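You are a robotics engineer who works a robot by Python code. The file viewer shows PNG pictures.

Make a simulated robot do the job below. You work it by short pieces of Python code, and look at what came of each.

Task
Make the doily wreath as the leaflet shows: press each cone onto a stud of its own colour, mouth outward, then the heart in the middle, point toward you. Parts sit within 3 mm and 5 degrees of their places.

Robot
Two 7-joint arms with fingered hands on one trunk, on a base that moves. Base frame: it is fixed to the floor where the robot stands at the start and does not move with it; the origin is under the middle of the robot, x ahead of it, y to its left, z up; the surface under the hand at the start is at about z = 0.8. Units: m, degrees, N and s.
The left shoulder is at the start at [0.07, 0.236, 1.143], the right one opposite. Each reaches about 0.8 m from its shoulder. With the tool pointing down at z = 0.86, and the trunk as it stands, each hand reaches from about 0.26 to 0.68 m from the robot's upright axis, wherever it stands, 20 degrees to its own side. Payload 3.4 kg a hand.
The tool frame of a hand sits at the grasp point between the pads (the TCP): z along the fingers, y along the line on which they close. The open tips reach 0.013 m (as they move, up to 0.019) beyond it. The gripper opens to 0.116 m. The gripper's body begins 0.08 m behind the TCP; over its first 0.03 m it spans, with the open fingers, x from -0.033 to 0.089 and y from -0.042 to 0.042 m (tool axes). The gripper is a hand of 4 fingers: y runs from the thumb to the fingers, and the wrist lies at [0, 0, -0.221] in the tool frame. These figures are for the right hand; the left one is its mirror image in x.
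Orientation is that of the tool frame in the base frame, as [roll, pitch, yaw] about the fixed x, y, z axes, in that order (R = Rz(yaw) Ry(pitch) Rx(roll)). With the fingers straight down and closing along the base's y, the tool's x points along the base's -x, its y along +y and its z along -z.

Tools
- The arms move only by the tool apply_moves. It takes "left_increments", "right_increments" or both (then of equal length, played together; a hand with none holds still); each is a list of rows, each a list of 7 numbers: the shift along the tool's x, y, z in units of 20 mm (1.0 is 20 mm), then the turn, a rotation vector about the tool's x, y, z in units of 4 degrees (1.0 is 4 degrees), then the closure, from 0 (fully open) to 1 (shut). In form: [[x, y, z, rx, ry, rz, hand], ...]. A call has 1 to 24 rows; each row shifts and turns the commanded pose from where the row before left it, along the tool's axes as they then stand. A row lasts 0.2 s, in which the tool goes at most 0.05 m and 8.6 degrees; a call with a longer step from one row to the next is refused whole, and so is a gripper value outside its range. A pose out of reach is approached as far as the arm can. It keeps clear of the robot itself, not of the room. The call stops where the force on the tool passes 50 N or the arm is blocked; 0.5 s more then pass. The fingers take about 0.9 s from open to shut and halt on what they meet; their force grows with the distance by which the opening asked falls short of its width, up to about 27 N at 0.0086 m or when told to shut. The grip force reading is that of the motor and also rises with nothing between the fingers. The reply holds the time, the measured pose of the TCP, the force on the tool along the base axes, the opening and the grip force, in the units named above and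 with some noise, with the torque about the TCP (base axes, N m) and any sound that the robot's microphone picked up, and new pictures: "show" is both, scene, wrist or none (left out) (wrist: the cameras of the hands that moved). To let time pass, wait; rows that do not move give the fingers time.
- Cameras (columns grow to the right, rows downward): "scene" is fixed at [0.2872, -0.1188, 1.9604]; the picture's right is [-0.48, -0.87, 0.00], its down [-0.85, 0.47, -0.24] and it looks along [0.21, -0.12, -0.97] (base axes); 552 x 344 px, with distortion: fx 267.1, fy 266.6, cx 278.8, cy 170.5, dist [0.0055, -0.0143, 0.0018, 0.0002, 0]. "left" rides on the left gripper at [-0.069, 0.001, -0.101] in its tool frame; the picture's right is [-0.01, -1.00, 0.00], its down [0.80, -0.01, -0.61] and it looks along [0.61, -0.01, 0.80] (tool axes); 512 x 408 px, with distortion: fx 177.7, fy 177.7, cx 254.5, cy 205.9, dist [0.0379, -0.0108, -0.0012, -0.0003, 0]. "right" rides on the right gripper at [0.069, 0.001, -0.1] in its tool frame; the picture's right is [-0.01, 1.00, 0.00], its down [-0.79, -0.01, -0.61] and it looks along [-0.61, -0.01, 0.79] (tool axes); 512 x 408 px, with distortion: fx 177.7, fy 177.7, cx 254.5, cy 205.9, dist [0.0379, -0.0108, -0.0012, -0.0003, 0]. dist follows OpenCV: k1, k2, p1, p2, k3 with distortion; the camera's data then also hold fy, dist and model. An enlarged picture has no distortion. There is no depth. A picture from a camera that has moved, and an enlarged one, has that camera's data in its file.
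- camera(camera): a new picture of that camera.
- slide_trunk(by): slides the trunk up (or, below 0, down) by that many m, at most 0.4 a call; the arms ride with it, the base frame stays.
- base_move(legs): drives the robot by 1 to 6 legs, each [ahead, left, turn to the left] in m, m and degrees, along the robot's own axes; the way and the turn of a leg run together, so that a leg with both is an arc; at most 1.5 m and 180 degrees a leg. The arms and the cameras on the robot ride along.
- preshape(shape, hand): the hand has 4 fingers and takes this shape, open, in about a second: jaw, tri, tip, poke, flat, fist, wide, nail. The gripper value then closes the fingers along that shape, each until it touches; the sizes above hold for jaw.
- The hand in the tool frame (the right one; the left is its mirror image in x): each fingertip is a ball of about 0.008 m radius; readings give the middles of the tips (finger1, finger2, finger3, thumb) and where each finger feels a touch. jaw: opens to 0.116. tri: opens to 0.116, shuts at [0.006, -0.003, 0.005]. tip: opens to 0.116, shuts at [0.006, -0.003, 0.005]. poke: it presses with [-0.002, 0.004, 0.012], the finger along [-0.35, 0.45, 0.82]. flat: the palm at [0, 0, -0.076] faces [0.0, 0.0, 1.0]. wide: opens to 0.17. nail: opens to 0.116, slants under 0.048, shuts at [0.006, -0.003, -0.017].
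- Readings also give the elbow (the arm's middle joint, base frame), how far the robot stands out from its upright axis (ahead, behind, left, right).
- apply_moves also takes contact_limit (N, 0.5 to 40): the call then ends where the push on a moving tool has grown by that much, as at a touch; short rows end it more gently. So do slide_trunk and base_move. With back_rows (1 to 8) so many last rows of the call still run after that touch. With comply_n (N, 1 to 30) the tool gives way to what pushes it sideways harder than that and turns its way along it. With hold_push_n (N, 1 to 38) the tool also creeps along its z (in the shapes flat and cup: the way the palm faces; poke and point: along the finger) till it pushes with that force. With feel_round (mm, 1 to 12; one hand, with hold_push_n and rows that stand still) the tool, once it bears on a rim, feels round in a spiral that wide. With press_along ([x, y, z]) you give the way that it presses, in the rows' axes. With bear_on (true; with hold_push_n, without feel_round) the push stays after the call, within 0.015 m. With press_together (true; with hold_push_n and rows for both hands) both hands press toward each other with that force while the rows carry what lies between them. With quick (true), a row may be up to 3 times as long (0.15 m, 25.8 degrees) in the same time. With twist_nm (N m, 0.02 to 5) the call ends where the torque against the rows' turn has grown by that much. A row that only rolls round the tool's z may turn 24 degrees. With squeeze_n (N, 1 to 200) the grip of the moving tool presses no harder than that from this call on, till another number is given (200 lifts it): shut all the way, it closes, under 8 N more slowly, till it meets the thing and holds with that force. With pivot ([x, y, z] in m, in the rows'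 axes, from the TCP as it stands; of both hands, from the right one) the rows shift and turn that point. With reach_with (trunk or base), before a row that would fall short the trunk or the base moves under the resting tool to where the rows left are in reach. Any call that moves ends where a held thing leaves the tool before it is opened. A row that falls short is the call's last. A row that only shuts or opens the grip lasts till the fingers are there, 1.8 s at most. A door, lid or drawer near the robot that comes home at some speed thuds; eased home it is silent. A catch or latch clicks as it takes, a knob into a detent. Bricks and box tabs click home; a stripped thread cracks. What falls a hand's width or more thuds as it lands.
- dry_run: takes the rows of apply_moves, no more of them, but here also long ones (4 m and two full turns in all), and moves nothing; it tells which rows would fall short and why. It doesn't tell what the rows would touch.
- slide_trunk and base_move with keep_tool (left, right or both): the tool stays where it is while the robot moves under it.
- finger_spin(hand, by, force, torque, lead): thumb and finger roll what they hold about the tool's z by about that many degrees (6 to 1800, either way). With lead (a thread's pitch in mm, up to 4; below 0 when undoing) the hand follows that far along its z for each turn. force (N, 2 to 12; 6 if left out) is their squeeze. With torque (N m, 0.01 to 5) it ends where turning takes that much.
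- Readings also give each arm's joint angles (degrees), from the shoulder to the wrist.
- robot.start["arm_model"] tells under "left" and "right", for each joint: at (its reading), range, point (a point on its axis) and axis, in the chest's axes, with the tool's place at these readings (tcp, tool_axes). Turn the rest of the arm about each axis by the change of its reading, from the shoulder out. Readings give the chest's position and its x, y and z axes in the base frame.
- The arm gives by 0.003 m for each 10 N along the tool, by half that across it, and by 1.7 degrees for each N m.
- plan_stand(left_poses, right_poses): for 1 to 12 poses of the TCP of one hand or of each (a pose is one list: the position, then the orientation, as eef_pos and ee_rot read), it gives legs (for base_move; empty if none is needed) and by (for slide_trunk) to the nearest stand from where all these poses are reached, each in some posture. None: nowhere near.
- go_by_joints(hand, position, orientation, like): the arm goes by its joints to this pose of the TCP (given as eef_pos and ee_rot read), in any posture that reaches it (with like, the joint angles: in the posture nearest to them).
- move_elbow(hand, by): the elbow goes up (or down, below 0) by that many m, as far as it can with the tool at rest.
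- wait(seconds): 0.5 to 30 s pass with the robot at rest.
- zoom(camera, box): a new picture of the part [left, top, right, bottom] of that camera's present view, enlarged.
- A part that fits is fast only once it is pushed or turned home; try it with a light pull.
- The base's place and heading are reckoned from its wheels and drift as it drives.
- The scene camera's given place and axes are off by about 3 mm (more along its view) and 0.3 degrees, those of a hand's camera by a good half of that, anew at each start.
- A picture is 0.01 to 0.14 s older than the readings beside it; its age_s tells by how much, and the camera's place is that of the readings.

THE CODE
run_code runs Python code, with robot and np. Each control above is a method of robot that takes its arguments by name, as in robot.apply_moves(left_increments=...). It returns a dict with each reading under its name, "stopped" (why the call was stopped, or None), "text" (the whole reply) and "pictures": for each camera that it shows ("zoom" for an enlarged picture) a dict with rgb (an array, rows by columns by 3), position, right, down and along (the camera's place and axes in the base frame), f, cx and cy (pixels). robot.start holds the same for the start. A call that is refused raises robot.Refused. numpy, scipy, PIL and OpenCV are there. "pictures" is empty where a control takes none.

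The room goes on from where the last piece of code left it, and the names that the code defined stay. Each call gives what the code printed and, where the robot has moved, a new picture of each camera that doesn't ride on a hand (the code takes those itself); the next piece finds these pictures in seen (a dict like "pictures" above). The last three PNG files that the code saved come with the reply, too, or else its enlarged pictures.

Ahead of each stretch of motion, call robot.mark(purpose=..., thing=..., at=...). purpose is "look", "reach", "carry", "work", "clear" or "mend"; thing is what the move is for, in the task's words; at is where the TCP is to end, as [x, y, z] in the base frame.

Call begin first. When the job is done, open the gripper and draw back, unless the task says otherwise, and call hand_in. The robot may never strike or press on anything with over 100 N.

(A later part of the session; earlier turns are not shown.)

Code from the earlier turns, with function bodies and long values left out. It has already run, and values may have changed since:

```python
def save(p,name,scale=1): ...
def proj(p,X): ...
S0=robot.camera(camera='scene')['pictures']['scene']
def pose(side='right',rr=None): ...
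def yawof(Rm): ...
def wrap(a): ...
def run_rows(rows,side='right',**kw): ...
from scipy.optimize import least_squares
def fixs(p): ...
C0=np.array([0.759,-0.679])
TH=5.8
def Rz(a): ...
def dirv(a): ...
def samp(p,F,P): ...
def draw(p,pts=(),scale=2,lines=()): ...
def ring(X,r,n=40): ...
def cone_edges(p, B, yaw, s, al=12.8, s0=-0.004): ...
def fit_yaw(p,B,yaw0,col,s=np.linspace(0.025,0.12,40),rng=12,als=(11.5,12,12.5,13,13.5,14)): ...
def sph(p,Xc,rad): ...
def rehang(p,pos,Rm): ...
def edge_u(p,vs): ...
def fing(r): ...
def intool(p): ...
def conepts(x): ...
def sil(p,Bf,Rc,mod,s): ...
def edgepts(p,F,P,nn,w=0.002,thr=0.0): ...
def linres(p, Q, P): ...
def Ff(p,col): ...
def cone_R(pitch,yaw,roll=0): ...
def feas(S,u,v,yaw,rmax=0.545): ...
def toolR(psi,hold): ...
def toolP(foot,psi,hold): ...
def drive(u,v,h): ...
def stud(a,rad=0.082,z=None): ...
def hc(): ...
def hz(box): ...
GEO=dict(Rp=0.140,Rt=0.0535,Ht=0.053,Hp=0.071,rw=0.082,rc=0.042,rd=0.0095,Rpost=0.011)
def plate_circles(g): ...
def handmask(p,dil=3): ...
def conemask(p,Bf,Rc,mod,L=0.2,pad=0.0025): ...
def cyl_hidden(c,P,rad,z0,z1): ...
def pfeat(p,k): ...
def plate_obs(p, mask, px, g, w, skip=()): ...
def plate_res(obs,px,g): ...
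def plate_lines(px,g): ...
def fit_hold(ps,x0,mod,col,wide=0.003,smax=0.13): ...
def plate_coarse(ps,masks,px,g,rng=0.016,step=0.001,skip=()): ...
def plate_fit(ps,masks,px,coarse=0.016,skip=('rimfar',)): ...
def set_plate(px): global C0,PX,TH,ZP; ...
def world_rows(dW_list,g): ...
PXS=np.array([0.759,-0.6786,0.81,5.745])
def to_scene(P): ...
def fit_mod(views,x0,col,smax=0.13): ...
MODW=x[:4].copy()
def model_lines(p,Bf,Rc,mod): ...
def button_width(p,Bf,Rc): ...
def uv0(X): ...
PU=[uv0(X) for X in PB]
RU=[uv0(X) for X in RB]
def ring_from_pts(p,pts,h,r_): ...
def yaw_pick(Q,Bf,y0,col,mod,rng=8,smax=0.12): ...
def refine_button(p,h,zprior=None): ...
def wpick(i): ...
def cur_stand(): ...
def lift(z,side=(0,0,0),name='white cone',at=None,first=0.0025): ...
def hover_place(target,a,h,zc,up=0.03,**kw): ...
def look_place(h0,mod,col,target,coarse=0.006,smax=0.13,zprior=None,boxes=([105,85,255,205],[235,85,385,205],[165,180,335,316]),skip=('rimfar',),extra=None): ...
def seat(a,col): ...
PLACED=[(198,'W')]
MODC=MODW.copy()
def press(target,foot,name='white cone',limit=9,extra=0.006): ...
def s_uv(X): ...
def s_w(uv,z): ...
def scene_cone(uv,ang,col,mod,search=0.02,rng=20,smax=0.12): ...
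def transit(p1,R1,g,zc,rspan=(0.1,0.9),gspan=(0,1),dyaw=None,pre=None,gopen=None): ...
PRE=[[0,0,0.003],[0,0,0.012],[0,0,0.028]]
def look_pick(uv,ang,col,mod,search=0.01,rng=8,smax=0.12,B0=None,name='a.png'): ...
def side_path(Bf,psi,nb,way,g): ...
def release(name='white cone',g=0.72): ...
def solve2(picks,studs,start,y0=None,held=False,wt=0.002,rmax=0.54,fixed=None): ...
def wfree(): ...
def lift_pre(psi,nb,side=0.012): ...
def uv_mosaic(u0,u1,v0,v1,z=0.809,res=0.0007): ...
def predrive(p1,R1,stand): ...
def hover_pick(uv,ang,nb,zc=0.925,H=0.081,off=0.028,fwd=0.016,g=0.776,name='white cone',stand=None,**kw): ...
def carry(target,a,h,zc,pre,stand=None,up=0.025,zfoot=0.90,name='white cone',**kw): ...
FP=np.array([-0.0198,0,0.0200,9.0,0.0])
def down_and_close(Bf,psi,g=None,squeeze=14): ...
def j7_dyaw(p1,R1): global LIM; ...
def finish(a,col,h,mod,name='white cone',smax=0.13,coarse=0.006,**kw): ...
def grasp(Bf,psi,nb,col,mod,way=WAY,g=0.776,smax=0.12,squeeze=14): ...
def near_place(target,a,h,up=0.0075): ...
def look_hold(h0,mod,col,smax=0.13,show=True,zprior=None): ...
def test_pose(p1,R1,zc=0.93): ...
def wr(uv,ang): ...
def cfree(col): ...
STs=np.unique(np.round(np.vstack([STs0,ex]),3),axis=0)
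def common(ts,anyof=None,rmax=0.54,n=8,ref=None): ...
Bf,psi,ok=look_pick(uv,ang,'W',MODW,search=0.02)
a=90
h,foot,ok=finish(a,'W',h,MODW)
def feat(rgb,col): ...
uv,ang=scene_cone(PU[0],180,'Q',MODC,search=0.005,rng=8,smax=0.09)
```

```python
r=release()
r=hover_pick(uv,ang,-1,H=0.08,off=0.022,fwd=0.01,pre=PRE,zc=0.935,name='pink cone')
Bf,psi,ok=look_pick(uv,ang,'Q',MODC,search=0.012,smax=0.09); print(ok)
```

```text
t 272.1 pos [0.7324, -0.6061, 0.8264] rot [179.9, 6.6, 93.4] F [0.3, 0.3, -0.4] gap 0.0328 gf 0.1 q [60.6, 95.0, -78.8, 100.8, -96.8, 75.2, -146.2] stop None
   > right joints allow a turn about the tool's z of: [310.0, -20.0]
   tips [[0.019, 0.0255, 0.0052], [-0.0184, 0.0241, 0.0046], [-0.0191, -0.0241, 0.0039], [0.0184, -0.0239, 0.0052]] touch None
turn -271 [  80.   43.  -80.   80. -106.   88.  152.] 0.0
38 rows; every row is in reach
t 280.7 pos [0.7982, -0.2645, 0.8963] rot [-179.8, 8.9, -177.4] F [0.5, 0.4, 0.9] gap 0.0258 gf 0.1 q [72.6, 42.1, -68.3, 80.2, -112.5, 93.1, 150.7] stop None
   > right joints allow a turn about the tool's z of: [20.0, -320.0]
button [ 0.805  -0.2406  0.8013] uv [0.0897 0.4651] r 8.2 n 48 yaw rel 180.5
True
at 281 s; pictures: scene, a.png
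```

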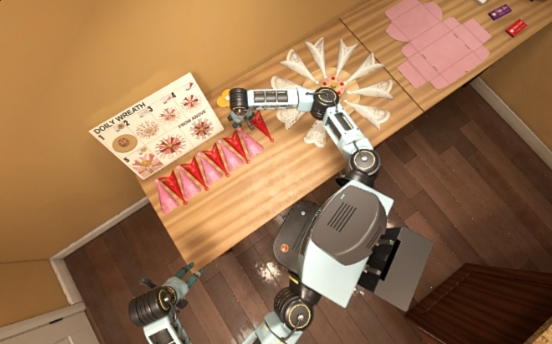

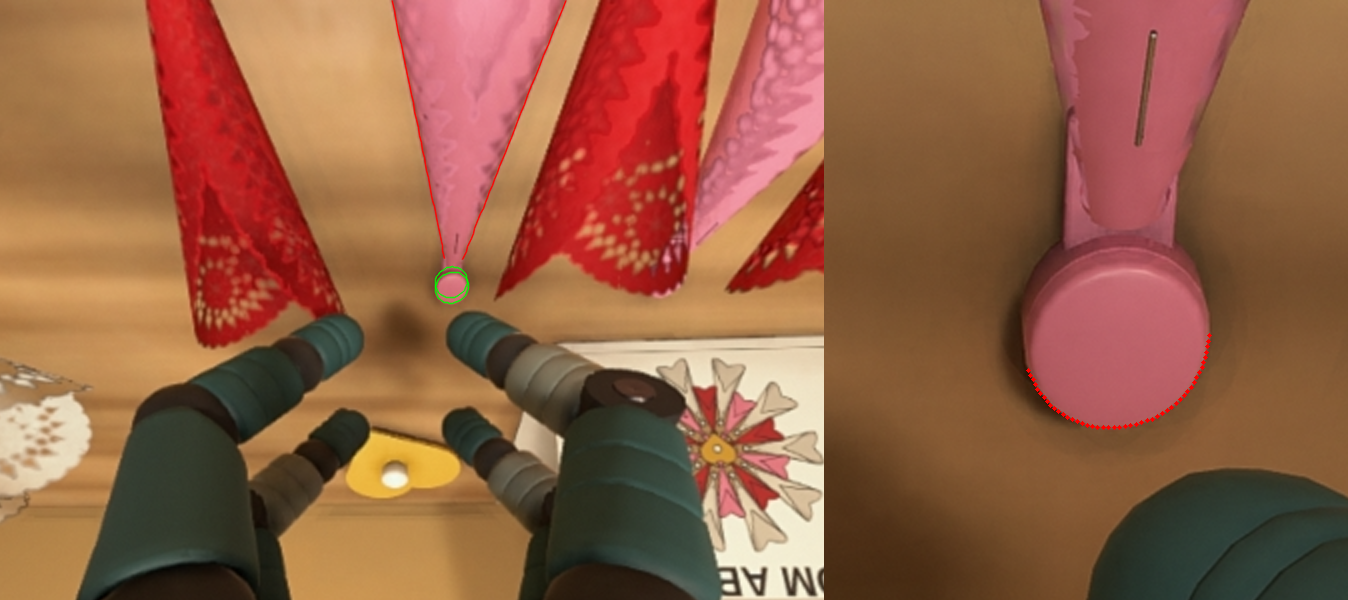

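```python
HZ1=hz([200,195,300,275]); save(HZ1,'h1.png',2); HZ1_ref=(C0.copy(),TH)
V1=([hc(),hz([200,0,360,160])],Bf.copy(),Rz(psi))
print(fit_mod([V1],MODC,'Q',smax=0.09))
WAY4=[(-21,70,7),(-20,53,3),(-18,39,0),(-13,32,0),(-7,30,0),(-2,25,0),(0,19,0),(0,15,0)]
r=grasp(Bf,psi,-1,'Q',MODC,way=WAY4,smax=0.09)
h=look_hold(FP+[0.002,0,0,0,0],MODC,'Q',smax=0.09)
```

```text
(array([-0.0025,  0.0006, 13.187 , 14.1048, -0.0926]), np.float64(0.1825614669147544))
t 283.5 pos [0.7822, -0.2426, 0.8248] rot [-179.9, 9.0, -176.5] F [0.1, -0.3, 0.1] gap 0.0262 gf 0.1 q [68.5, 38.9, -73.9, 78.5, -114.9, 84.7, 153.6] stop None
   > right joints allow a turn about the tool's z of: [20.0, -330.0]
   tips [[0.0197, 0.0214, 0.0044], [-0.0181, 0.0205, 0.0051], [-0.0193, -0.0217, 0.0042], [0.0184, -0.0209, 0.005]] touch None
button [ 0.8049 -0.24    0.8013] uv [0.0897 0.4657] r 7.97 n 48 yaw rel 180.5
t 285.1 pos [0.7819, -0.24, 0.8177] rot [179.9, 9.2, -176.5] F [0.5, 0.5, 1.9] gap 0.0274 gf 0.1 q [67.7, 38.6, -74.1, 78.0, -115.4, 83.6, 153.6] stop stopped in row 5 (right hand): the force on the tool changed by as much as was asked; the commanded pose now lies on the row's line, as far along as the tool got
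   > right_touch: [-, -, -, [0.0239, -0.0232, 0.0142]]
   > right joints allow a turn about the tool's z of: [20.0, -330.0]
   > stopped in row 5 (right hand): the force on the tool changed by as much as was asked; the commanded pose now lies on the row's line, as far along as the tool got
   touch z 0.8177 planned 0.818
t 286.6 pos [0.7826, -0.2403, 0.8193] rot [179.8, 9.4, -176.6] F [0.3, -0.1, -0.1] gap 0.0189 gf 12.6 q [67.8, 38.8, -74.0, 78.3, -115.4, 83.7, 153.7] stop None
   > right_touch: [[0.0206, 0.0119, 0.0038], -, -, [0.0204, -0.0125, 0.0034]]
   > right joints allow a turn about the tool's z of: [20.0, -330.0]
   tips [[0.019, 0.0175, 0.0039], [-0.0195, 0.0053, 0.0002], [-0.0189, -0.0076, 0.0011], [0.0191, -0.0173, 0.004]] touch [[0.0206, 0.0119, 0.0038], None, None, [0.0204, -0.0125, 0.0034]]
hold [-0.0221  0.0008  0.02    7.5517 -0.1861] 0.11 -> [-0.0197  0.0008  0.0177] seam 0.026 width 17.32 ok True z by width 0.0176
at 287 s; pictures: scene, h1.png, b.png, a.png
```

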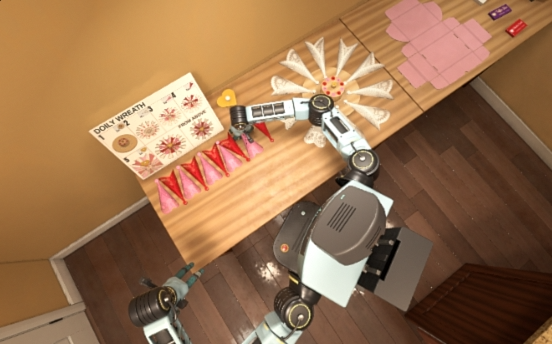

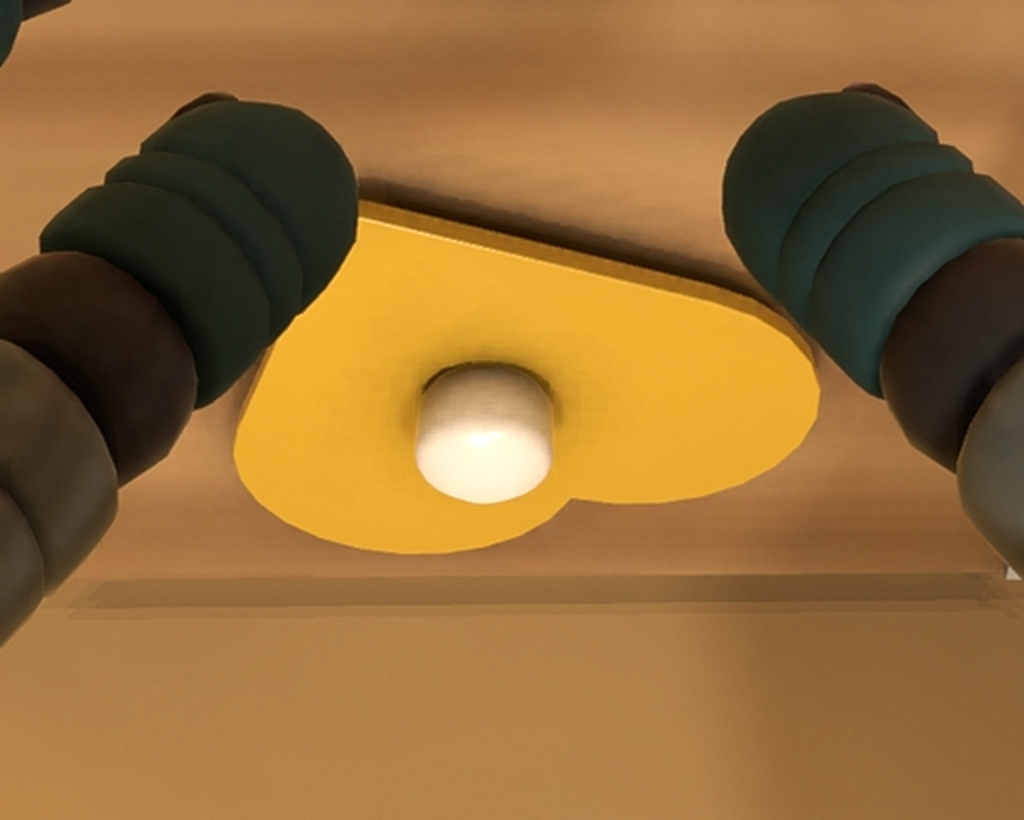

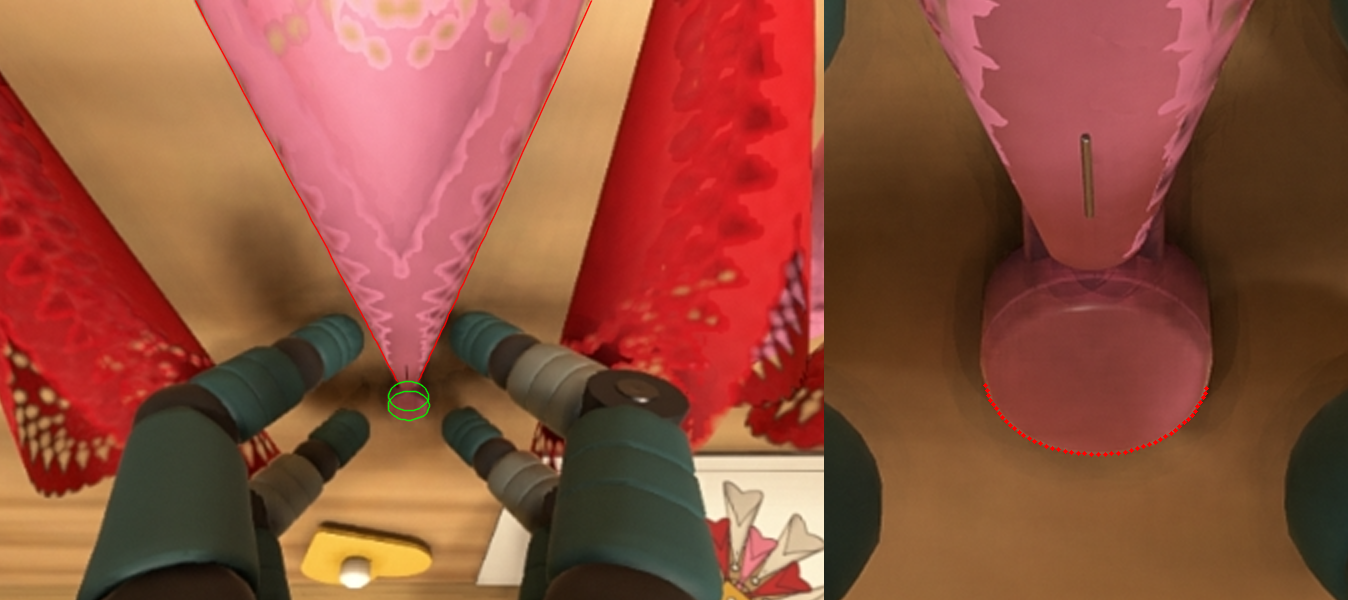

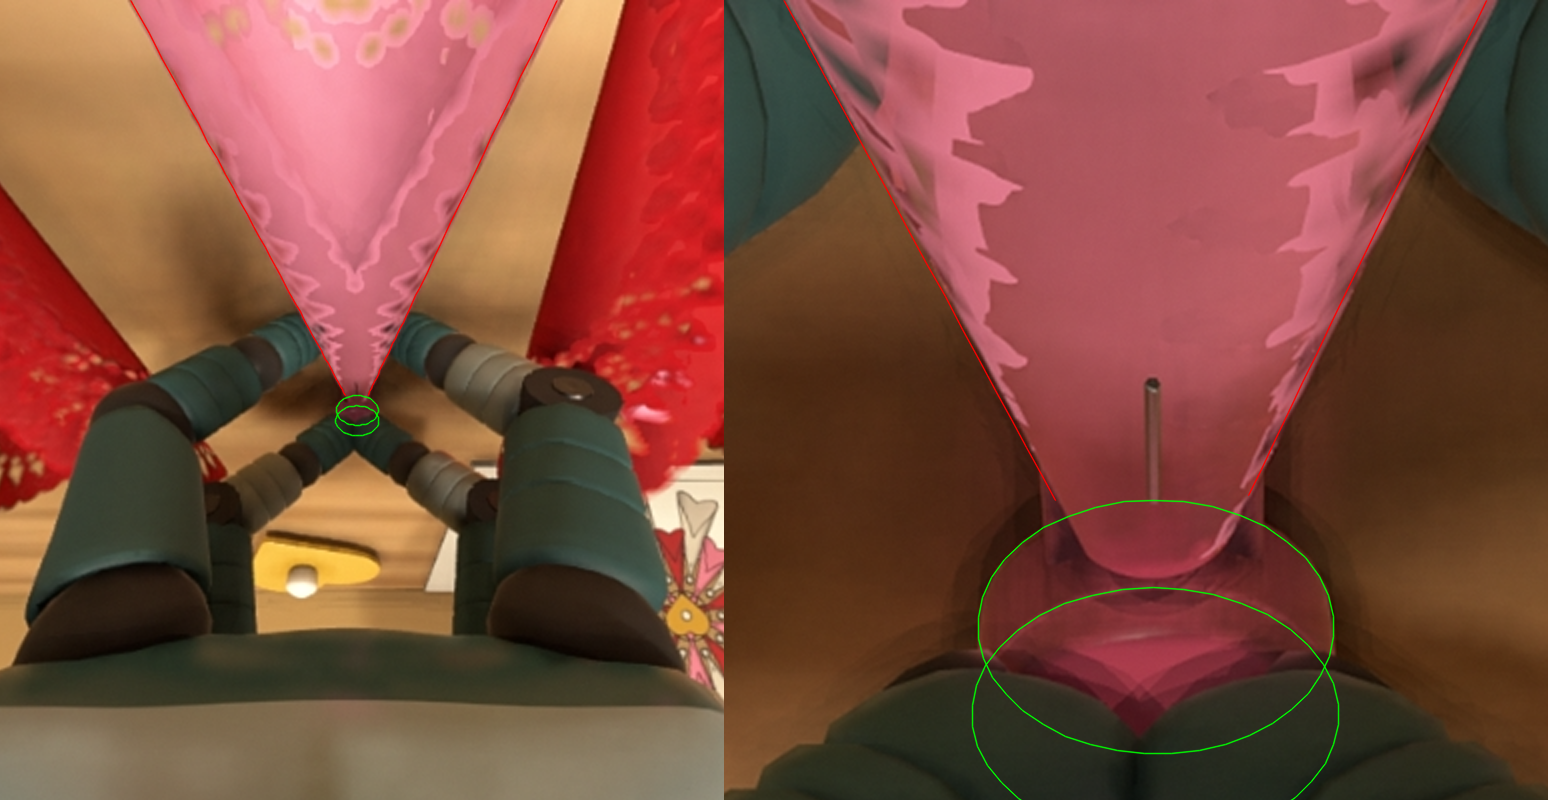

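```python
HZ2=hz([185,245,285,315]); 
STs=np.unique(np.round(np.vstack([STs,[[-0.555,0.425,26]]]),3),axis=0)
solve2([wr(p[:2],180) for p in PU[1:]],cfree('P'),cur_stand(),held=True)
solve2([wr(p[:2],180) for p in PU[1:]],cfree('P'),cur_stand(),held=True,rmax=0.55)
print(cur_stand()); 
for t in cfree('P')+[wr(PU[1],180)]: 
    o,x,y,j7=feas(cur_stand()[None],*t); print(t[2],o,x,y,j7,np.hypot(x-0.07,y+0.237))
```

```text
cost 4.01
pick [-0.56  0.43 25.94] [0 0 0] -> stud 72 [-0.56  0.42 26.  ] [   0.38   -0.56 -139.25]
pick [-0.56  0.42 26.  ] [  0.6   -0.13 151.04] -> stud 288 [-0.56  0.42 26.  ] [  0.3   -0.72 -33.08]
pick [-0.5   0.55 15.  ] [  0.55  -0.01 154.83] -> stud 216 [-0.5   0.55 15.  ] [ 0.25 -0.7  32.04]
pick [-0.54  0.65 25.  ] [  0.58  -0.12 154.83] -> stud 144 [-0.54  0.65 20.  ] [  0.23  -0.72 103.15]
pick [-0.58  0.7  40.  ] [  0.6   -0.25 154.87] -> stud 0 [-0.46  0.55 25.  ] [   0.27   -0.73 -110.22]
cost 3.28
pick [-0.56  0.43 25.94] [0 0 0] -> stud 288 [-0.56  0.43 25.94] [  0.3   -0.73 -34.5 ]
pick [-0.56  0.43 25.94] [  0.6   -0.13 150.07] -> stud 0 [-0.56  0.43 25.94] [  0.4   -0.67 -95.66]
pick [-0.54  0.55 20.  ] [  0.59  -0.08 149.41] -> stud 216 [-0.54  0.55 20.  ] [ 0.23 -0.73 27.68]
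pick [-0.54  0.65 20.  ] [  0.59  -0.07 148.74] -> stud 144 [-0.54  0.65 20.  ] [  0.23  -0.72 103.15]
pick [-0.56  0.65 40.  ] [  0.62  -0.2  154.72] -> stud 72 [-0.54  0.5  25.  ] [   0.34   -0.61 -151.6 ]
[-0.5588  0.4279 25.9396]
0 [False] [0.4026] [-0.6716] [-95.6637] [0.5473]
72 [ True] [0.3826] [-0.5593] [-140.1427] [0.4491]
144 [ True] [0.2697] [-0.5436] [148.4854] [0.3659]
216 [False] [0.2198] [-0.6461] [50.9296] [0.4357]
288 [ True] [0.3019] [-0.7253] [-34.4969] [0.5405]
180 [ True] [0.6008] [-0.1319] [150.0746] [0.5411]
at 287 s; pictures: 893_zoom.png
```

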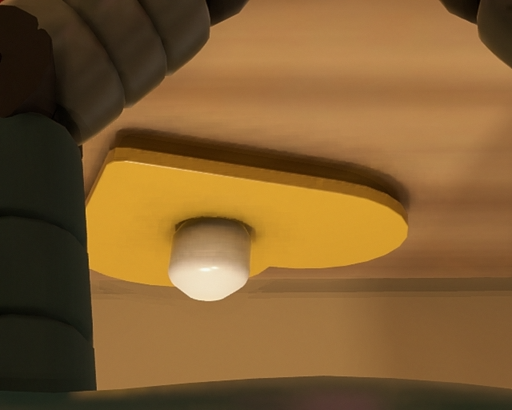

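```python
a=288
r=carry(seat(a,'P'),a,h,0.955,lift_pre(psi,-1),up=0.03,name='pink cone')
h,foot,Rc=look_place(h,MODC,'P',lambda:seat(a,'P'),coarse=0.012,smax=0.09)
```

```text
turn 108 [ 56.  94. -62.  54. -78.  90. -32.] 0.0
20 rows; every row is in reach
t 291.9 pos [0.7669, -0.7744, 0.9074] rot [179.5, 7.7, -68.7] F [0.5, -0.3, -0.1] gap 0.0174 gf 13.9 q [60.0, 93.7, -65.4, 54.4, -79.1, 91.1, -31.3] stop None
   > right_touch: [[0.02, 0.0118, 0.004], -, -, [0.0199, -0.0108, 0.005]]
   > right joints allow a turn about the tool's z of: [200.0, -140.0]
   tips [[0.019, 0.0175, 0.0039], [-0.0195, 0.0053, 0.0002], [-0.0189, -0.0076, 0.0011], [0.0191, -0.016, 0.0043]] touch [[0.02, 0.0118, 0.004], None, None, [0.0199, -0.0108, 0.005]]
hold [-0.0196  0.0012  0.0178  7.3431 -0.0201] 0.23 -> [-0.02    0.0009  0.0184] seam 0.111 width 16.75 ok True z by width 0.0190
plate [ 0.7391 -0.711   0.8094  3.1119] 0.059 126 moved [-1.9 -1.1 -1.5]
foot - stud (along, left, up) mm [ 4.89  1.97 29.46] cone yaw rel plate 288.2 pitch -0.4 roll -0.5
at 292 s; pictures: scene, a.png
```

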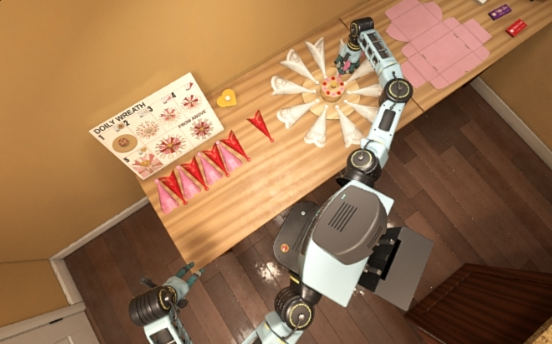

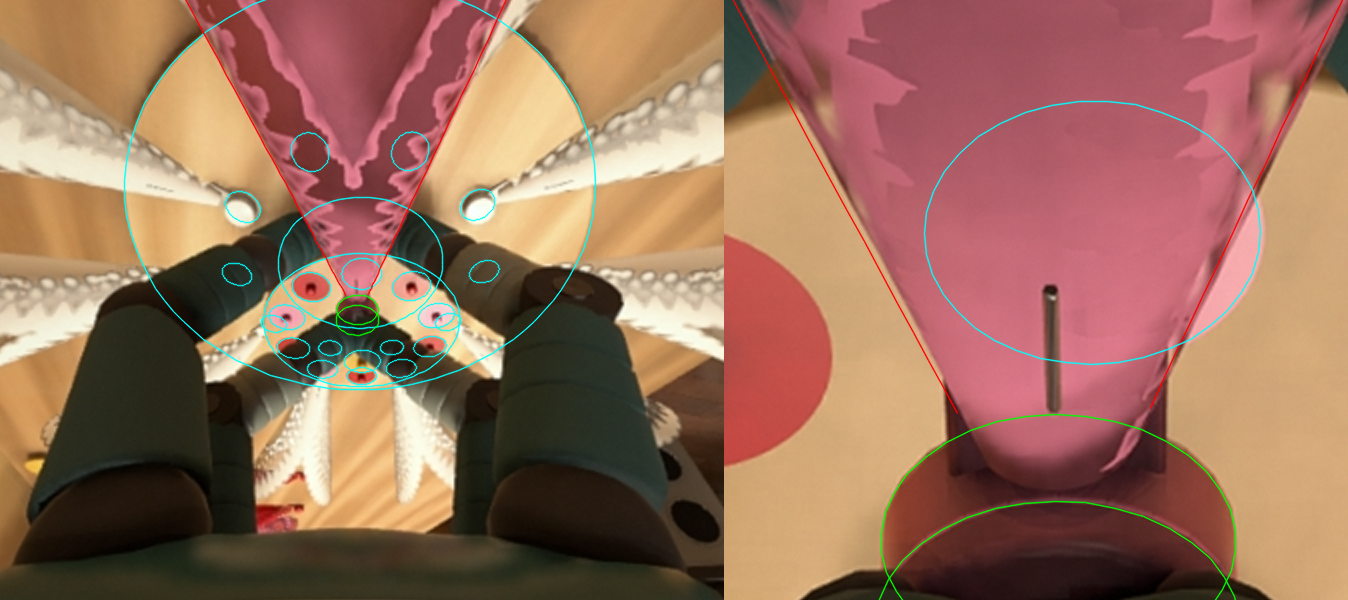

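```python
MODC=np.array([-0.0025,0.0006,13.19,14.10])
h,foot,ok=finish(a,'P',h,MODC,name='pink cone',smax=0.09)
save(uv_mosaic(-0.12,0.16,0.3,0.95,res=0.0005),'m.png')
```

```text
t 292.8 pos [0.7639, -0.7696, 0.8868] rot [-179.9, 7.6, -68.6] F [-0.9, 0.2, 0.0] gap 0.0174 gf 13.1 q [57.0, 94.7, -69.5, 56.8, -74.4, 84.8, -31.0] stop None
   > right_touch: [[0.0204, 0.0113, 0.0042], -, -, [0.0196, -0.0112, 0.0042]]
   > right joints allow a turn about the tool's z of: [200.0, -140.0]
hold [-0.0214  0.001   0.0182  6.8593 -0.1577] 0.12 -> [-0.0199  0.001   0.0182] seam 0.122 width 16.98 ok True z by width 0.0187
plate [ 0.7381 -0.7108  0.8103  3.1885] 0.042 139 moved [-1.   0.2  0.8]
foot - stud (along, left, up) mm [0.   1.72 8.11] cone yaw rel plate 288.0 pitch -0.7 roll 0.1
t 295.9 pos [0.7633, -0.77, 0.8773] rot [-179.7, 7.4, -68.8] F [-1.8, -0.1, 3.7] gap 0.0178 gf 14.1 q [55.9, 94.4, -70.4, 56.6, -73.3, 82.9, -31.3] stop stopped in row 12 (right hand): the force on the tool changed by as much as was asked; the commanded pose now lies on the row's line, as far along as the tool got
   > right_touch: [[0.0198, 0.011, 0.0028], -, -, [0.0199, -0.0116, 0.0035]]
   > right joints allow a turn about the tool's z of: [200.0, -140.0]
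   > heard: snap
   > stopped in row 12 (right hand): the force on the tool changed by as much as was asked; the commanded pose now lies on the row's line, as far along as the tool got
   tips [[0.0195, 0.0158, 0.0041], [-0.0195, 0.0053, 0.0002], [-0.0189, -0.0076, 0.0011], [0.0187, -0.0166, 0.0035]] touch [[0.0198, 0.011, 0.0028], None, None, [0.0199, -0.0116, 0.0035]]
SNAP True
hold [-0.0225  0.0023  0.0181  6.1434  2.11  ] 0.12 -> [-0.0217  0.0025  0.0191] seam 0.045 width 16.70 ok True z by width 0.0204
plate [ 0.7383 -0.7111  0.8095  3.0655] 0.022 84 moved [ 0.2 -0.2 -0.7]
foot - stud (along, left, up) mm [-1.99 -0.21 -1.38] cone yaw rel plate 290.2 pitch -1.2 roll 0.6
at 296 s; pictures: scene, a.png, m.png
```

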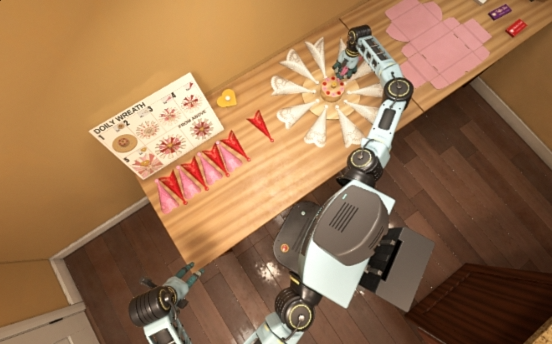

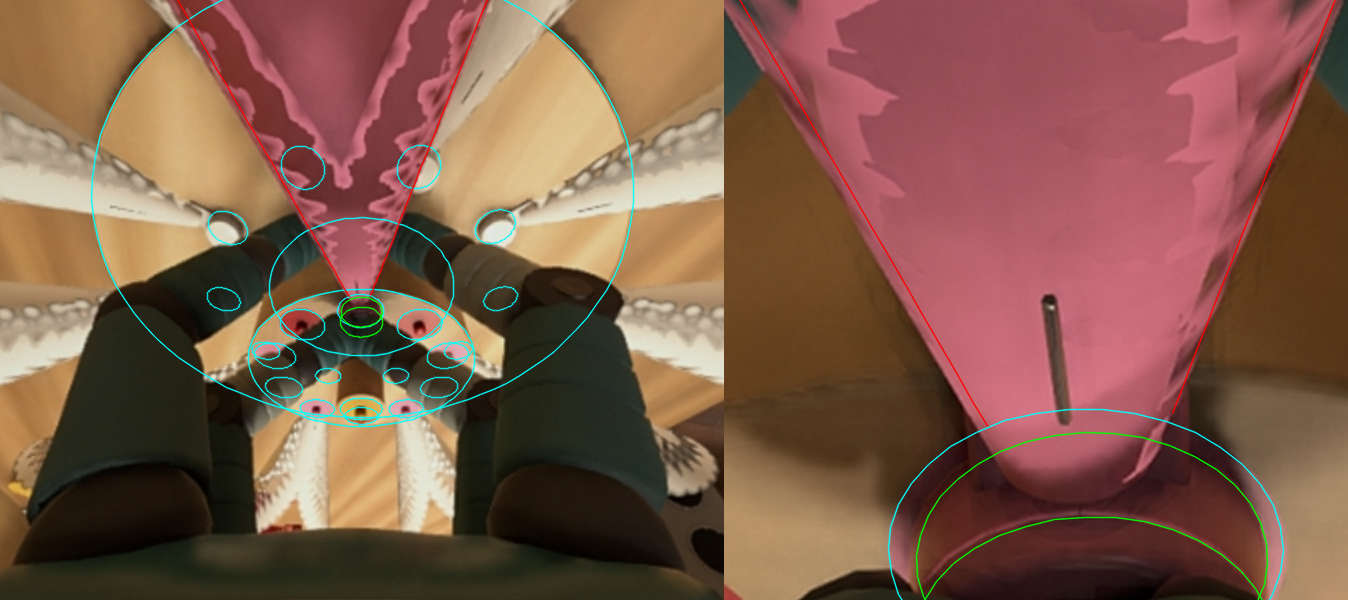

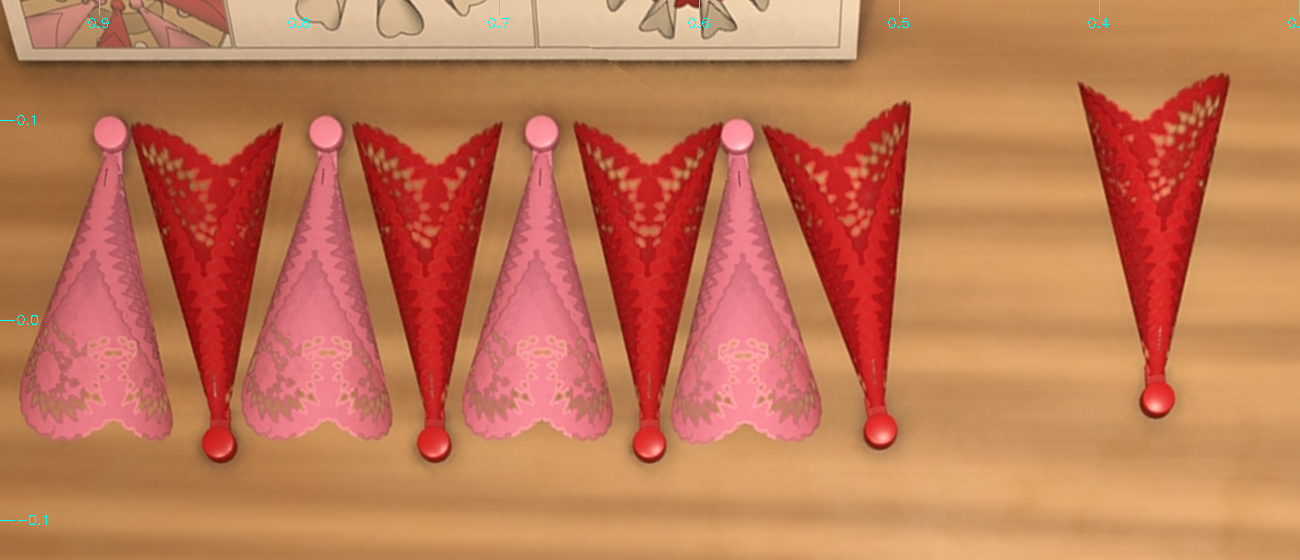

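```python
def scene_placed(a,col,show=None):
    z0=0.8097 if col=='W' else 0.8097+GEO['Ht']; rad=0.082 if col=='W' else 0.042; mod=MODW if col=='W' else MODC
    Bf=s_w(rad*dirv(a)[:2],z0); S=fixs(S0); u,v=proj(S,Bf+0.06*dirv(a+PXS[3]))[0]
    z=fixs(robot.zoom(camera='scene',box=[int(u-46),int(v-29),int(u+46),int(v+28)])['pictures']['zoom'])
    F=Ff(z,col); s_=np.linspace(0.02,0.15 if col=='W' else 0.10,60); x=np.array([0.,a+PXS[3]])
    for it in range(3):
        P_=lambda x:sil(z,Bf+x[0]*dirv(x[1]+90),Rz(x[1]),mod,s_)
        ob=[edgepts(z,F,P,nn,0.004 if it==0 else 0.002) for P,nn in P_(x)]
        s=least_squares(lambda y:np.concatenate([linres(z,ob[j],P_(y)[j][0])*1000 for j in (0,1)]),x,loss='cauchy',f_scale=0.3,x_scale=[.001,1]); x=s.x
    if show: save(draw(z,lines=model_lines(z,Bf+x[0]*dirv(x[1]+90),Rz(x[1]),mod)),show)
    return round(x[0]*1000,1),round(wrap(x[1]-PXS[3]-a),1),round(np.median(np.abs(s.fun)),2)
for a_ in range(18,360,36): print(a_,scene_placed(a_,'W'))
save(uv_mosaic(-0.32,0.32,-0.32,0.32,res=0.0007),'m.png')
```

```text
18 (np.float64(-0.8), np.float64(-1.2), np.float64(0.3))
54 (np.float64(-0.9), np.float64(-0.7), np.float64(0.43))
90 (np.float64(-1.4), np.float64(1.4), np.float64(0.49))
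126 (np.float64(0.3), np.float64(-0.9), np.float64(0.49))
162 (np.float64(-0.3), np.float64(0.6), np.float64(0.37))
198 (np.float64(-0.2), np.float64(0.1), np.float64(0.29))
234 (np.float64(-0.6), np.float64(-0.9), np.float64(0.3))
270 (np.float64(-0.2), np.float64(-0.9), np.float64(0.24))
306 (np.float64(-0.8), np.float64(-0.9), np.float64(0.82))
342 (np.float64(-1.1), np.float64(0.3), np.float64(0.28))
at 296 s; pictures: m.png
```

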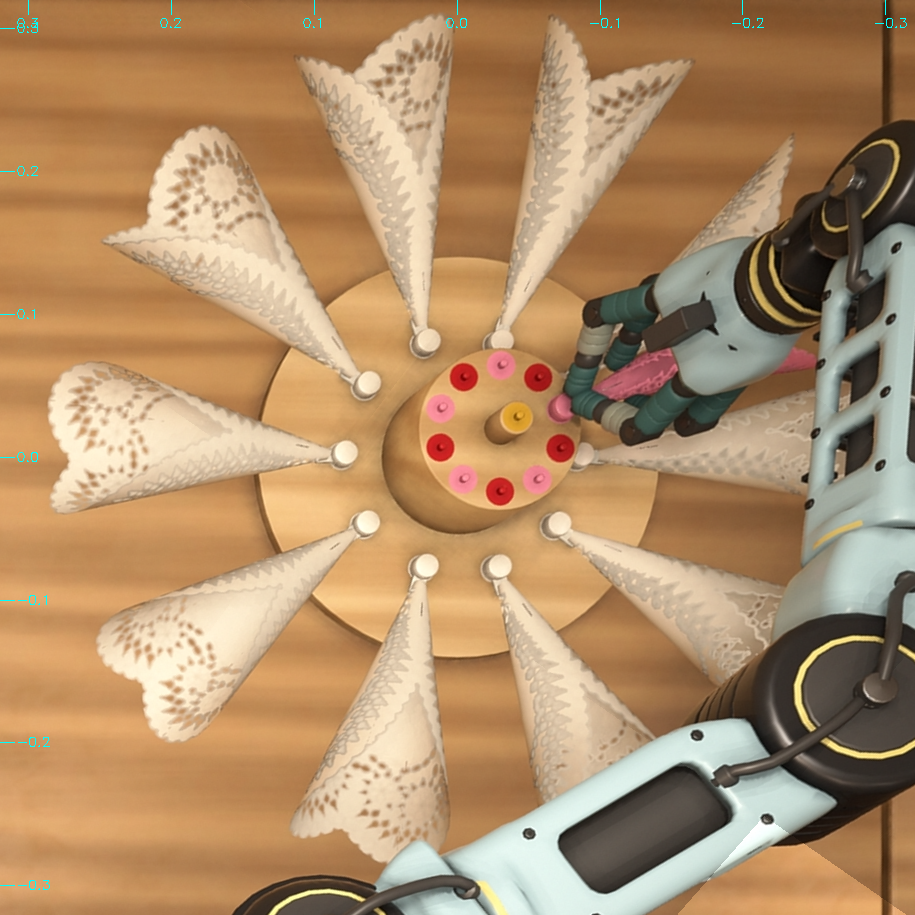

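```python
def trim(a,err,name):
    d=-np.radians(err)*0.039*dirv(a+TH+90)
    robot.mark(purpose='work',thing=name,at=[float(v) for v in pose()[0]+d])
    r=run_rows(world_rows([d/2,d/2],1.0),contact_limit=3); fing(r); return r
r=trim(a,2.2,'pink cone')
h,foot,Rc=look_place(h,MODC,'P',lambda:seat(a,'P'),coarse=0.004,smax=0.09)
```

```text
t 296.9 pos [0.7631, -0.7698, 0.8773] rot [-179.6, 7.4, -68.7] F [0.0, -1.4, 2.1] gap 0.0178 gf 13.9 q [55.8, 94.7, -70.4, 57.2, -73.1, 82.8, -31.2] stop stopped in row 2 (right hand): the force on the tool changed by as much as was asked; the commanded pose now lies on the row's line, as far along as the tool got
   > right_touch: [[0.0194, 0.0108, 0.0028], -, -, [0.0208, -0.0119, 0.0042]]
   > right joints allow a turn about the tool's z of: [200.0, -140.0]
   > stopped in row 2 (right hand): the force on the tool changed by as much as was asked; the commanded pose now lies on the row's line, as far along as the tool got
   tips [[0.0195, 0.0158, 0.0041], [-0.0195, 0.0053, 0.0002], [-0.0189, -0.0076, 0.0011], [0.0187, -0.0166, 0.0035]] touch [[0.0194, 0.0108, 0.0028], None, None, [0.0208, -0.0119, 0.0042]]
hold [-0.0229  0.0021  0.0189  6.134   2.0441] 0.12 -> [-0.0216  0.0023  0.0194] seam 0.046 width 16.75 ok True z by width 0.0210
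plate [ 0.7383 -0.7111  0.8095  3.1623] 0.007 85 moved [ 0.  -0.1  0. ]
foot - stud (along, left, up) mm [-2.26 -0.23 -1.66] cone yaw rel plate 290.1 pitch -1.2 roll 0.7
at 297 s; pictures: scene, a.png
```

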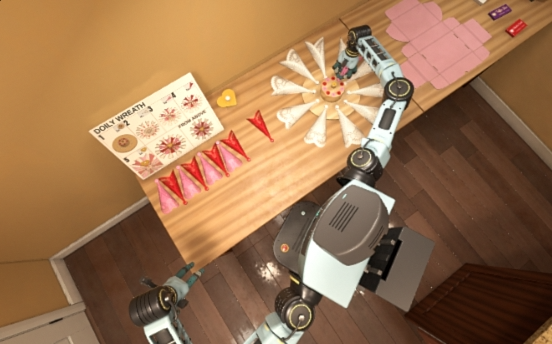

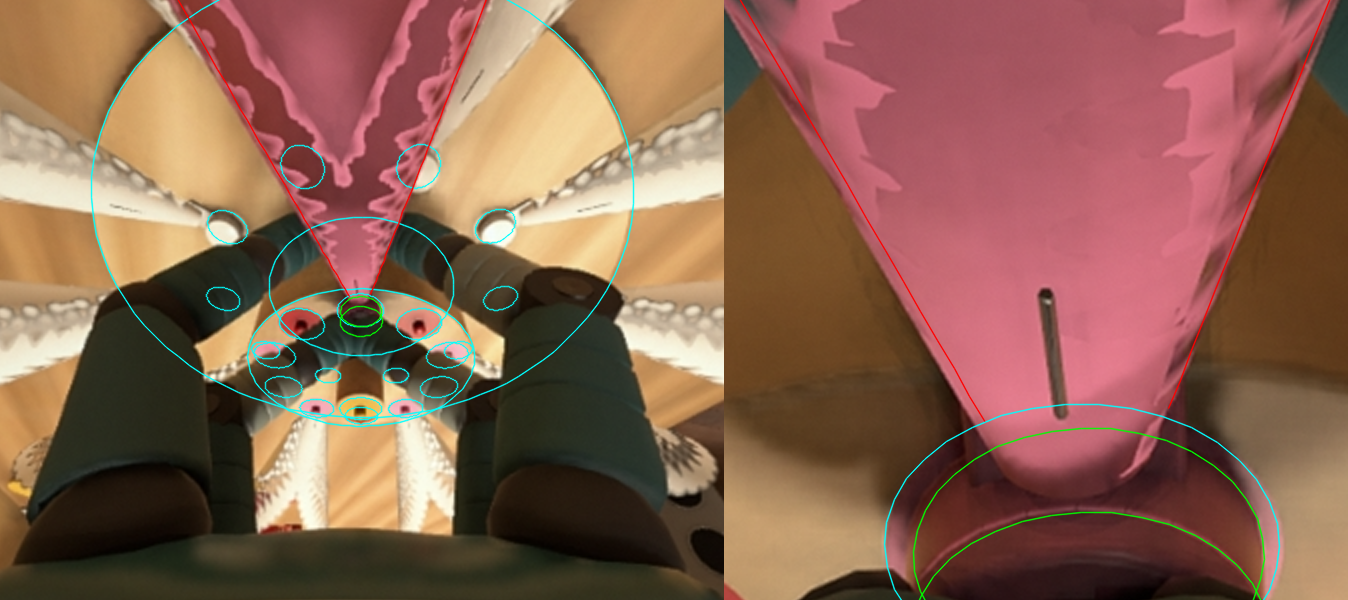

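```python
def finish(a,col,h,mod,name='white cone',smax=0.13,coarse=0.006,**kw):
    tg=lambda:seat(a,col)
    r=near_place(tg(),a,h,up=0.009)
    h,foot,Rc=look_place(h,mod,col,tg,smax=smax,coarse=coarse,**kw)
    d=foot-tg()
    if np.hypot(*d[:2])>0.005 or abs(wrap(yawof(Rc)-TH-a))>2.5 or not 0.005<d[2]<0.013: print('NOT PRESSED'); return h,foot,False
    if abs(d@dirv(a+TH+90))>0.0008 or abs(wrap(yawof(Rc)-TH-a))>0.9:
        r=near_place(tg(),a,h,up=0.0062); h,foot,Rc=look_place(h,mod,col,tg,smax=smax,coarse=0.003,**kw); d=foot-tg()
        if np.hypot(*d[:2])>0.003 or abs(wrap(yawof(Rc)-TH-a))>1.8: print('NOT PRESSED'); return h,foot,False
    r,ok=press(tg(),foot,name); print('SNAP',ok)
    h,foot,Rc=look_place(h,mod,col,tg,smax=smax,coarse=0.003,**kw)
    if ok: PLACED.append((a,col))
    return h,foot,ok
print(scene_cone((-0.055,0.51),7,'R',MODC,search=0.006,rng=10,smax=0.1)); print(scene_cone(RU[2],0,'R',MODC,search=0.006,rng=10,smax=0.1))
uv,ang=scene_cone((0.093,0.581),182,'Q',MODC,search=0.005,rng=8,smax=0.09)
r=release('pink cone',g=0.75)
r=hover_pick(uv,ang,-1,H=0.085,off=0.006,fwd=0.012,g=0.95,pre=PRE,zc=0.955,name='pink cone',gspan=(0.5,0.9))
Bf,psi,ok=look_pick(uv,ang,'Q',MODC,search=0.012,smax=0.09); print(ok)
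```

```text
scene: uv [-0.0574  0.5096] ang 8.8 score 0.3
(array([-0.0574,  0.5096]), np.float64(8.75))
scene: uv [-0.0618  0.6257] ang -1.0 score 0.31
(array([-0.0618,  0.6257]), np.float64(-1.0))
scene: uv [0.0922 0.5815] ang 181.5 score 0.31
t 298.6 pos [0.7635, -0.7704, 0.8771] rot [-179.8, 7.5, -68.7] F [0.2, -0.4, 0.1] gap 0.0276 gf 0.1 q [55.7, 94.7, -70.5, 57.1, -73.0, 82.7, -31.2] stop None
   > right joints allow a turn about the tool's z of: [200.0, -140.0]
   tips [[0.019, 0.0217, 0.0044], [-0.0185, 0.0186, 0.0026], [-0.0191, -0.0164, 0.0034], [0.0194, -0.0215, 0.0037]] touch None
turn -107 [  87.   16.  -88.   51. -101.   84.  150.] 0.0
21 rows; every row is in reach
t 304.1 pos [0.7872, -0.1326, 0.9023] rot [-179.5, 9.1, -175.2] F [-0.1, 0.0, 0.0] gap 0.0063 gf 0.0 q [77.6, 14.7, -67.7, 52.8, -119.3, 92.9, 148.1] stop None
   > right joints allow a turn about the tool's z of: [30.0, -320.0]
button [ 0.7968 -0.1227  0.8013] uv [0.0909 0.5842] r 8.19 n 48 yaw rel 182.0
True
at 304 s; pictures: scene, b.png, a.png
```

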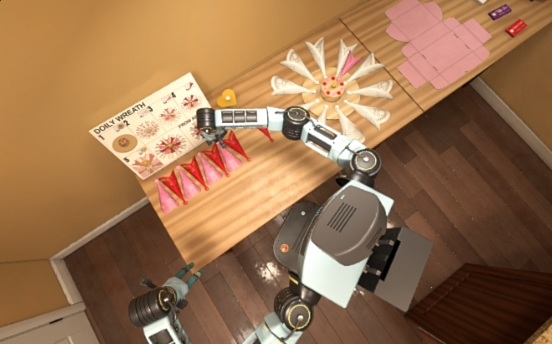

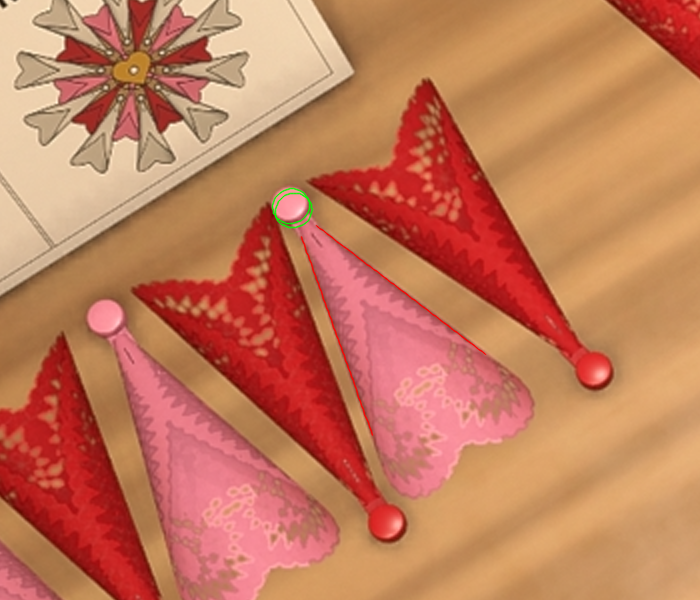

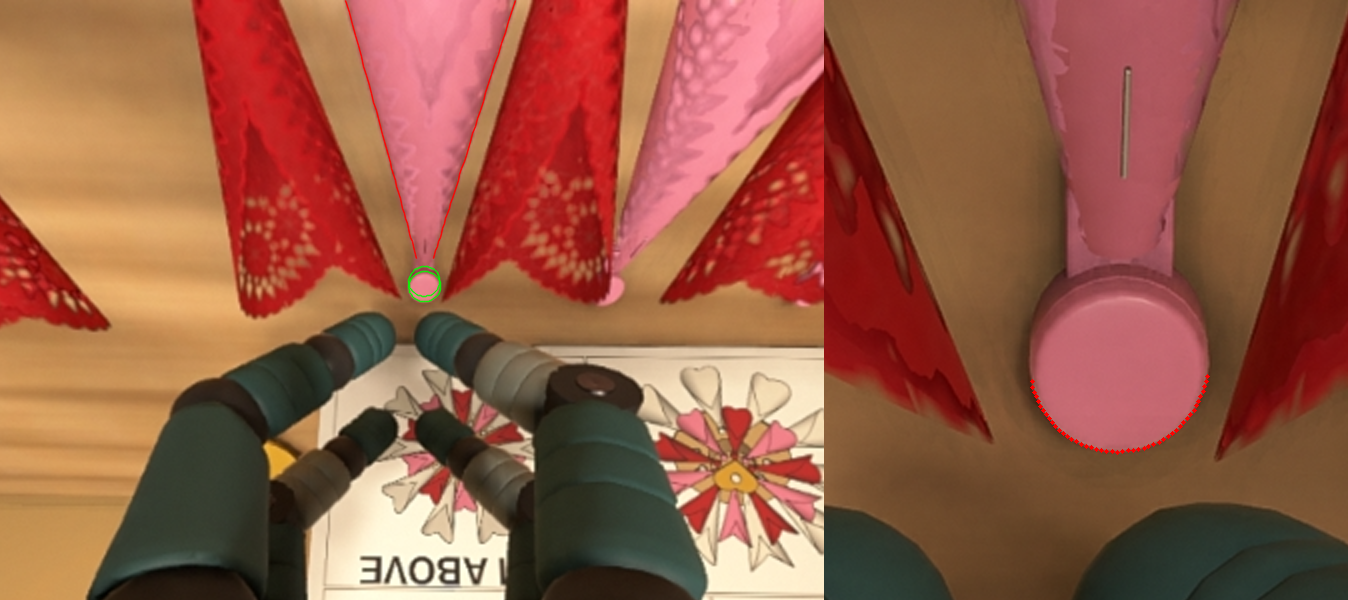

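```python
def part_grasp(Bf,psi,nb,way,shift,col='Q',mod=None):
    mod=MODC if mod is None else mod
    rows=side_path(Bf,psi,nb,[w[:3] for w in way],[(66-w[3])/58 for w in way]); t=robot.dry_run(right_increments=rows+[[0,0,0.5,0,0,0,rows[-1][6]]])['text']
    if not t.startswith('every'): raise RuntimeError(t)
    r=run_rows(rows[:3]); 
    r=run_rows(rows[3:],contact_limit=4); fing(r)
    if r['stopped']: print('STOPPED'); 
    return look_pick(None,psi-TH+nb*shift*0.4,col,mod,search=0.012,B0=Bf-nb*shift/1000*dirv(psi+90),rng=9,name='b.png',smax=0.09)
WAY5=[(-6,72,10,10),(-6,54,9,10),(-6,38,8,10),(-6,30,8,10),(-7,29,7,17),(-8,28,5,24),(-8,24,3,24),(-9,20,1,24),(-13,17,0,24),(-16,15,0,21)]
Bf2,psi2,ok=part_grasp(Bf,psi,-1,WAY5,14); print(ok)
```

```text
t 305.1 pos [0.7814, -0.1287, 0.8456] rot [179.9, 8.9, -174.8] F [-0.7, 0.2, 0.2] gap 0.0029 gf 0.1 q [72.4, 14.0, -69.4, 51.7, -120.8, 86.7, 148.5] stop None
   > right joints allow a turn about the tool's z of: [30.0, -320.0]
t 307.3 pos [0.7746, -0.1381, 0.8233] rot [179.9, 8.9, -174.8] F [-0.5, 0.5, -0.1] gap 0.0261 gf 0.1 q [69.3, 17.0, -70.1, 56.4, -121.5, 85.2, 150.4] stop None
   > right joints allow a turn about the tool's z of: [20.0, -320.0]
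   tips [[0.0186, 0.0211, 0.0038], [-0.019, 0.0192, 0.0039], [-0.0189, -0.0196, 0.0041], [0.0186, -0.0209, 0.0056]] touch None
button [ 0.7965 -0.1391  0.8013] uv [0.0897 0.5679] r 8.07 n 48 yaw rel 177.2
True
at 307 s; pictures: scene, b.png
```

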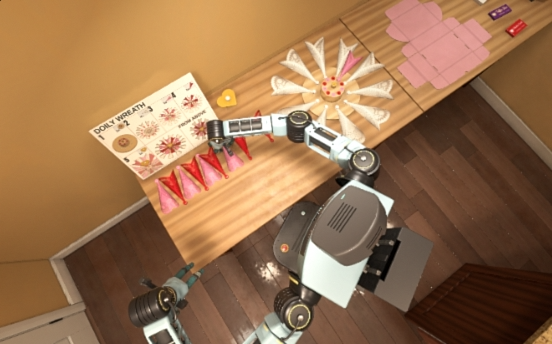

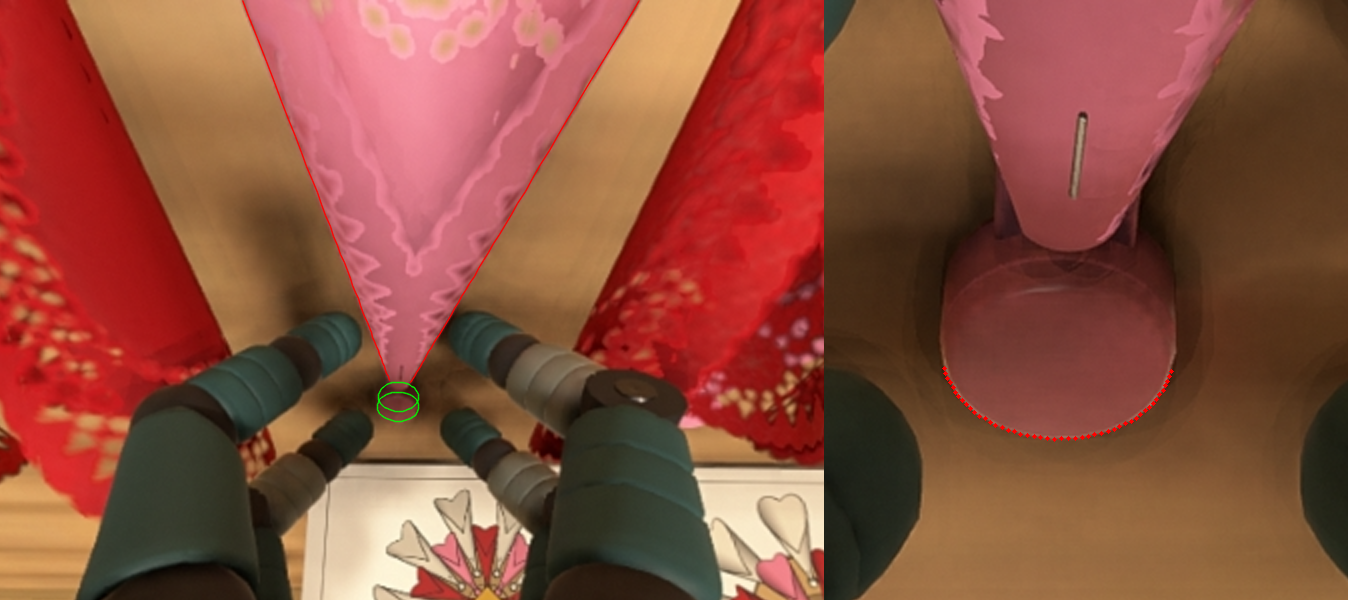

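```python
r=down_and_close(Bf2,psi2)
h=look_hold(FP+[0.001,0,-0.001,-1,0],MODC,'Q',smax=0.09)
```

```text
t 308.8 pos [0.7739, -0.1404, 0.8176] rot [-180.0, 9.0, -179.5] F [-0.4, 0.4, 0.4] gap 0.0253 gf 0.0 q [69.0, 16.1, -70.1, 55.0, -122.3, 85.2, 154.7] stop stopped in row 5 (right hand): the force on the tool changed by as much as was asked; the commanded pose now lies on the row's line, as far along as the tool got
   > right joints allow a turn about the tool's z of: [20.0, -330.0]
   > stopped in row 5 (right hand): the force on the tool changed by as much as was asked; the commanded pose now lies on the row's line, as far along as the tool got
   touch z 0.8176 planned 0.818
t 310.5 pos [0.7733, -0.1399, 0.8179] rot [-180.0, 9.1, -179.5] F [0.5, 0.4, 1.7] gap 0.013 gf 10.1 q [69.0, 16.2, -70.1, 55.3, -122.4, 85.3, 154.9] stop None
   > right_touch: [[0.0198, 0.0124, 0.0039], -, -, [0.02, -0.0107, 0.0048]]
   > right joints allow a turn about the tool's z of: [20.0, -330.0]
   tips [[0.0188, 0.0164, 0.0036], [-0.0186, 0.0059, 0.0044], [-0.0192, -0.0063, 0.0037], [0.0186, -0.0159, 0.0036]] touch [[0.0198, 0.0124, 0.0039], None, None, [0.02, -0.0107, 0.0048]]
hold [-0.0179  0.0011  0.0192 10.5827 -0.615 ] 0.12 -> [-0.0179  0.0011  0.0204] seam 0.074 width 16.85 ok True z by width 0.0202
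at 311 s; pictures: scene, a.png
```

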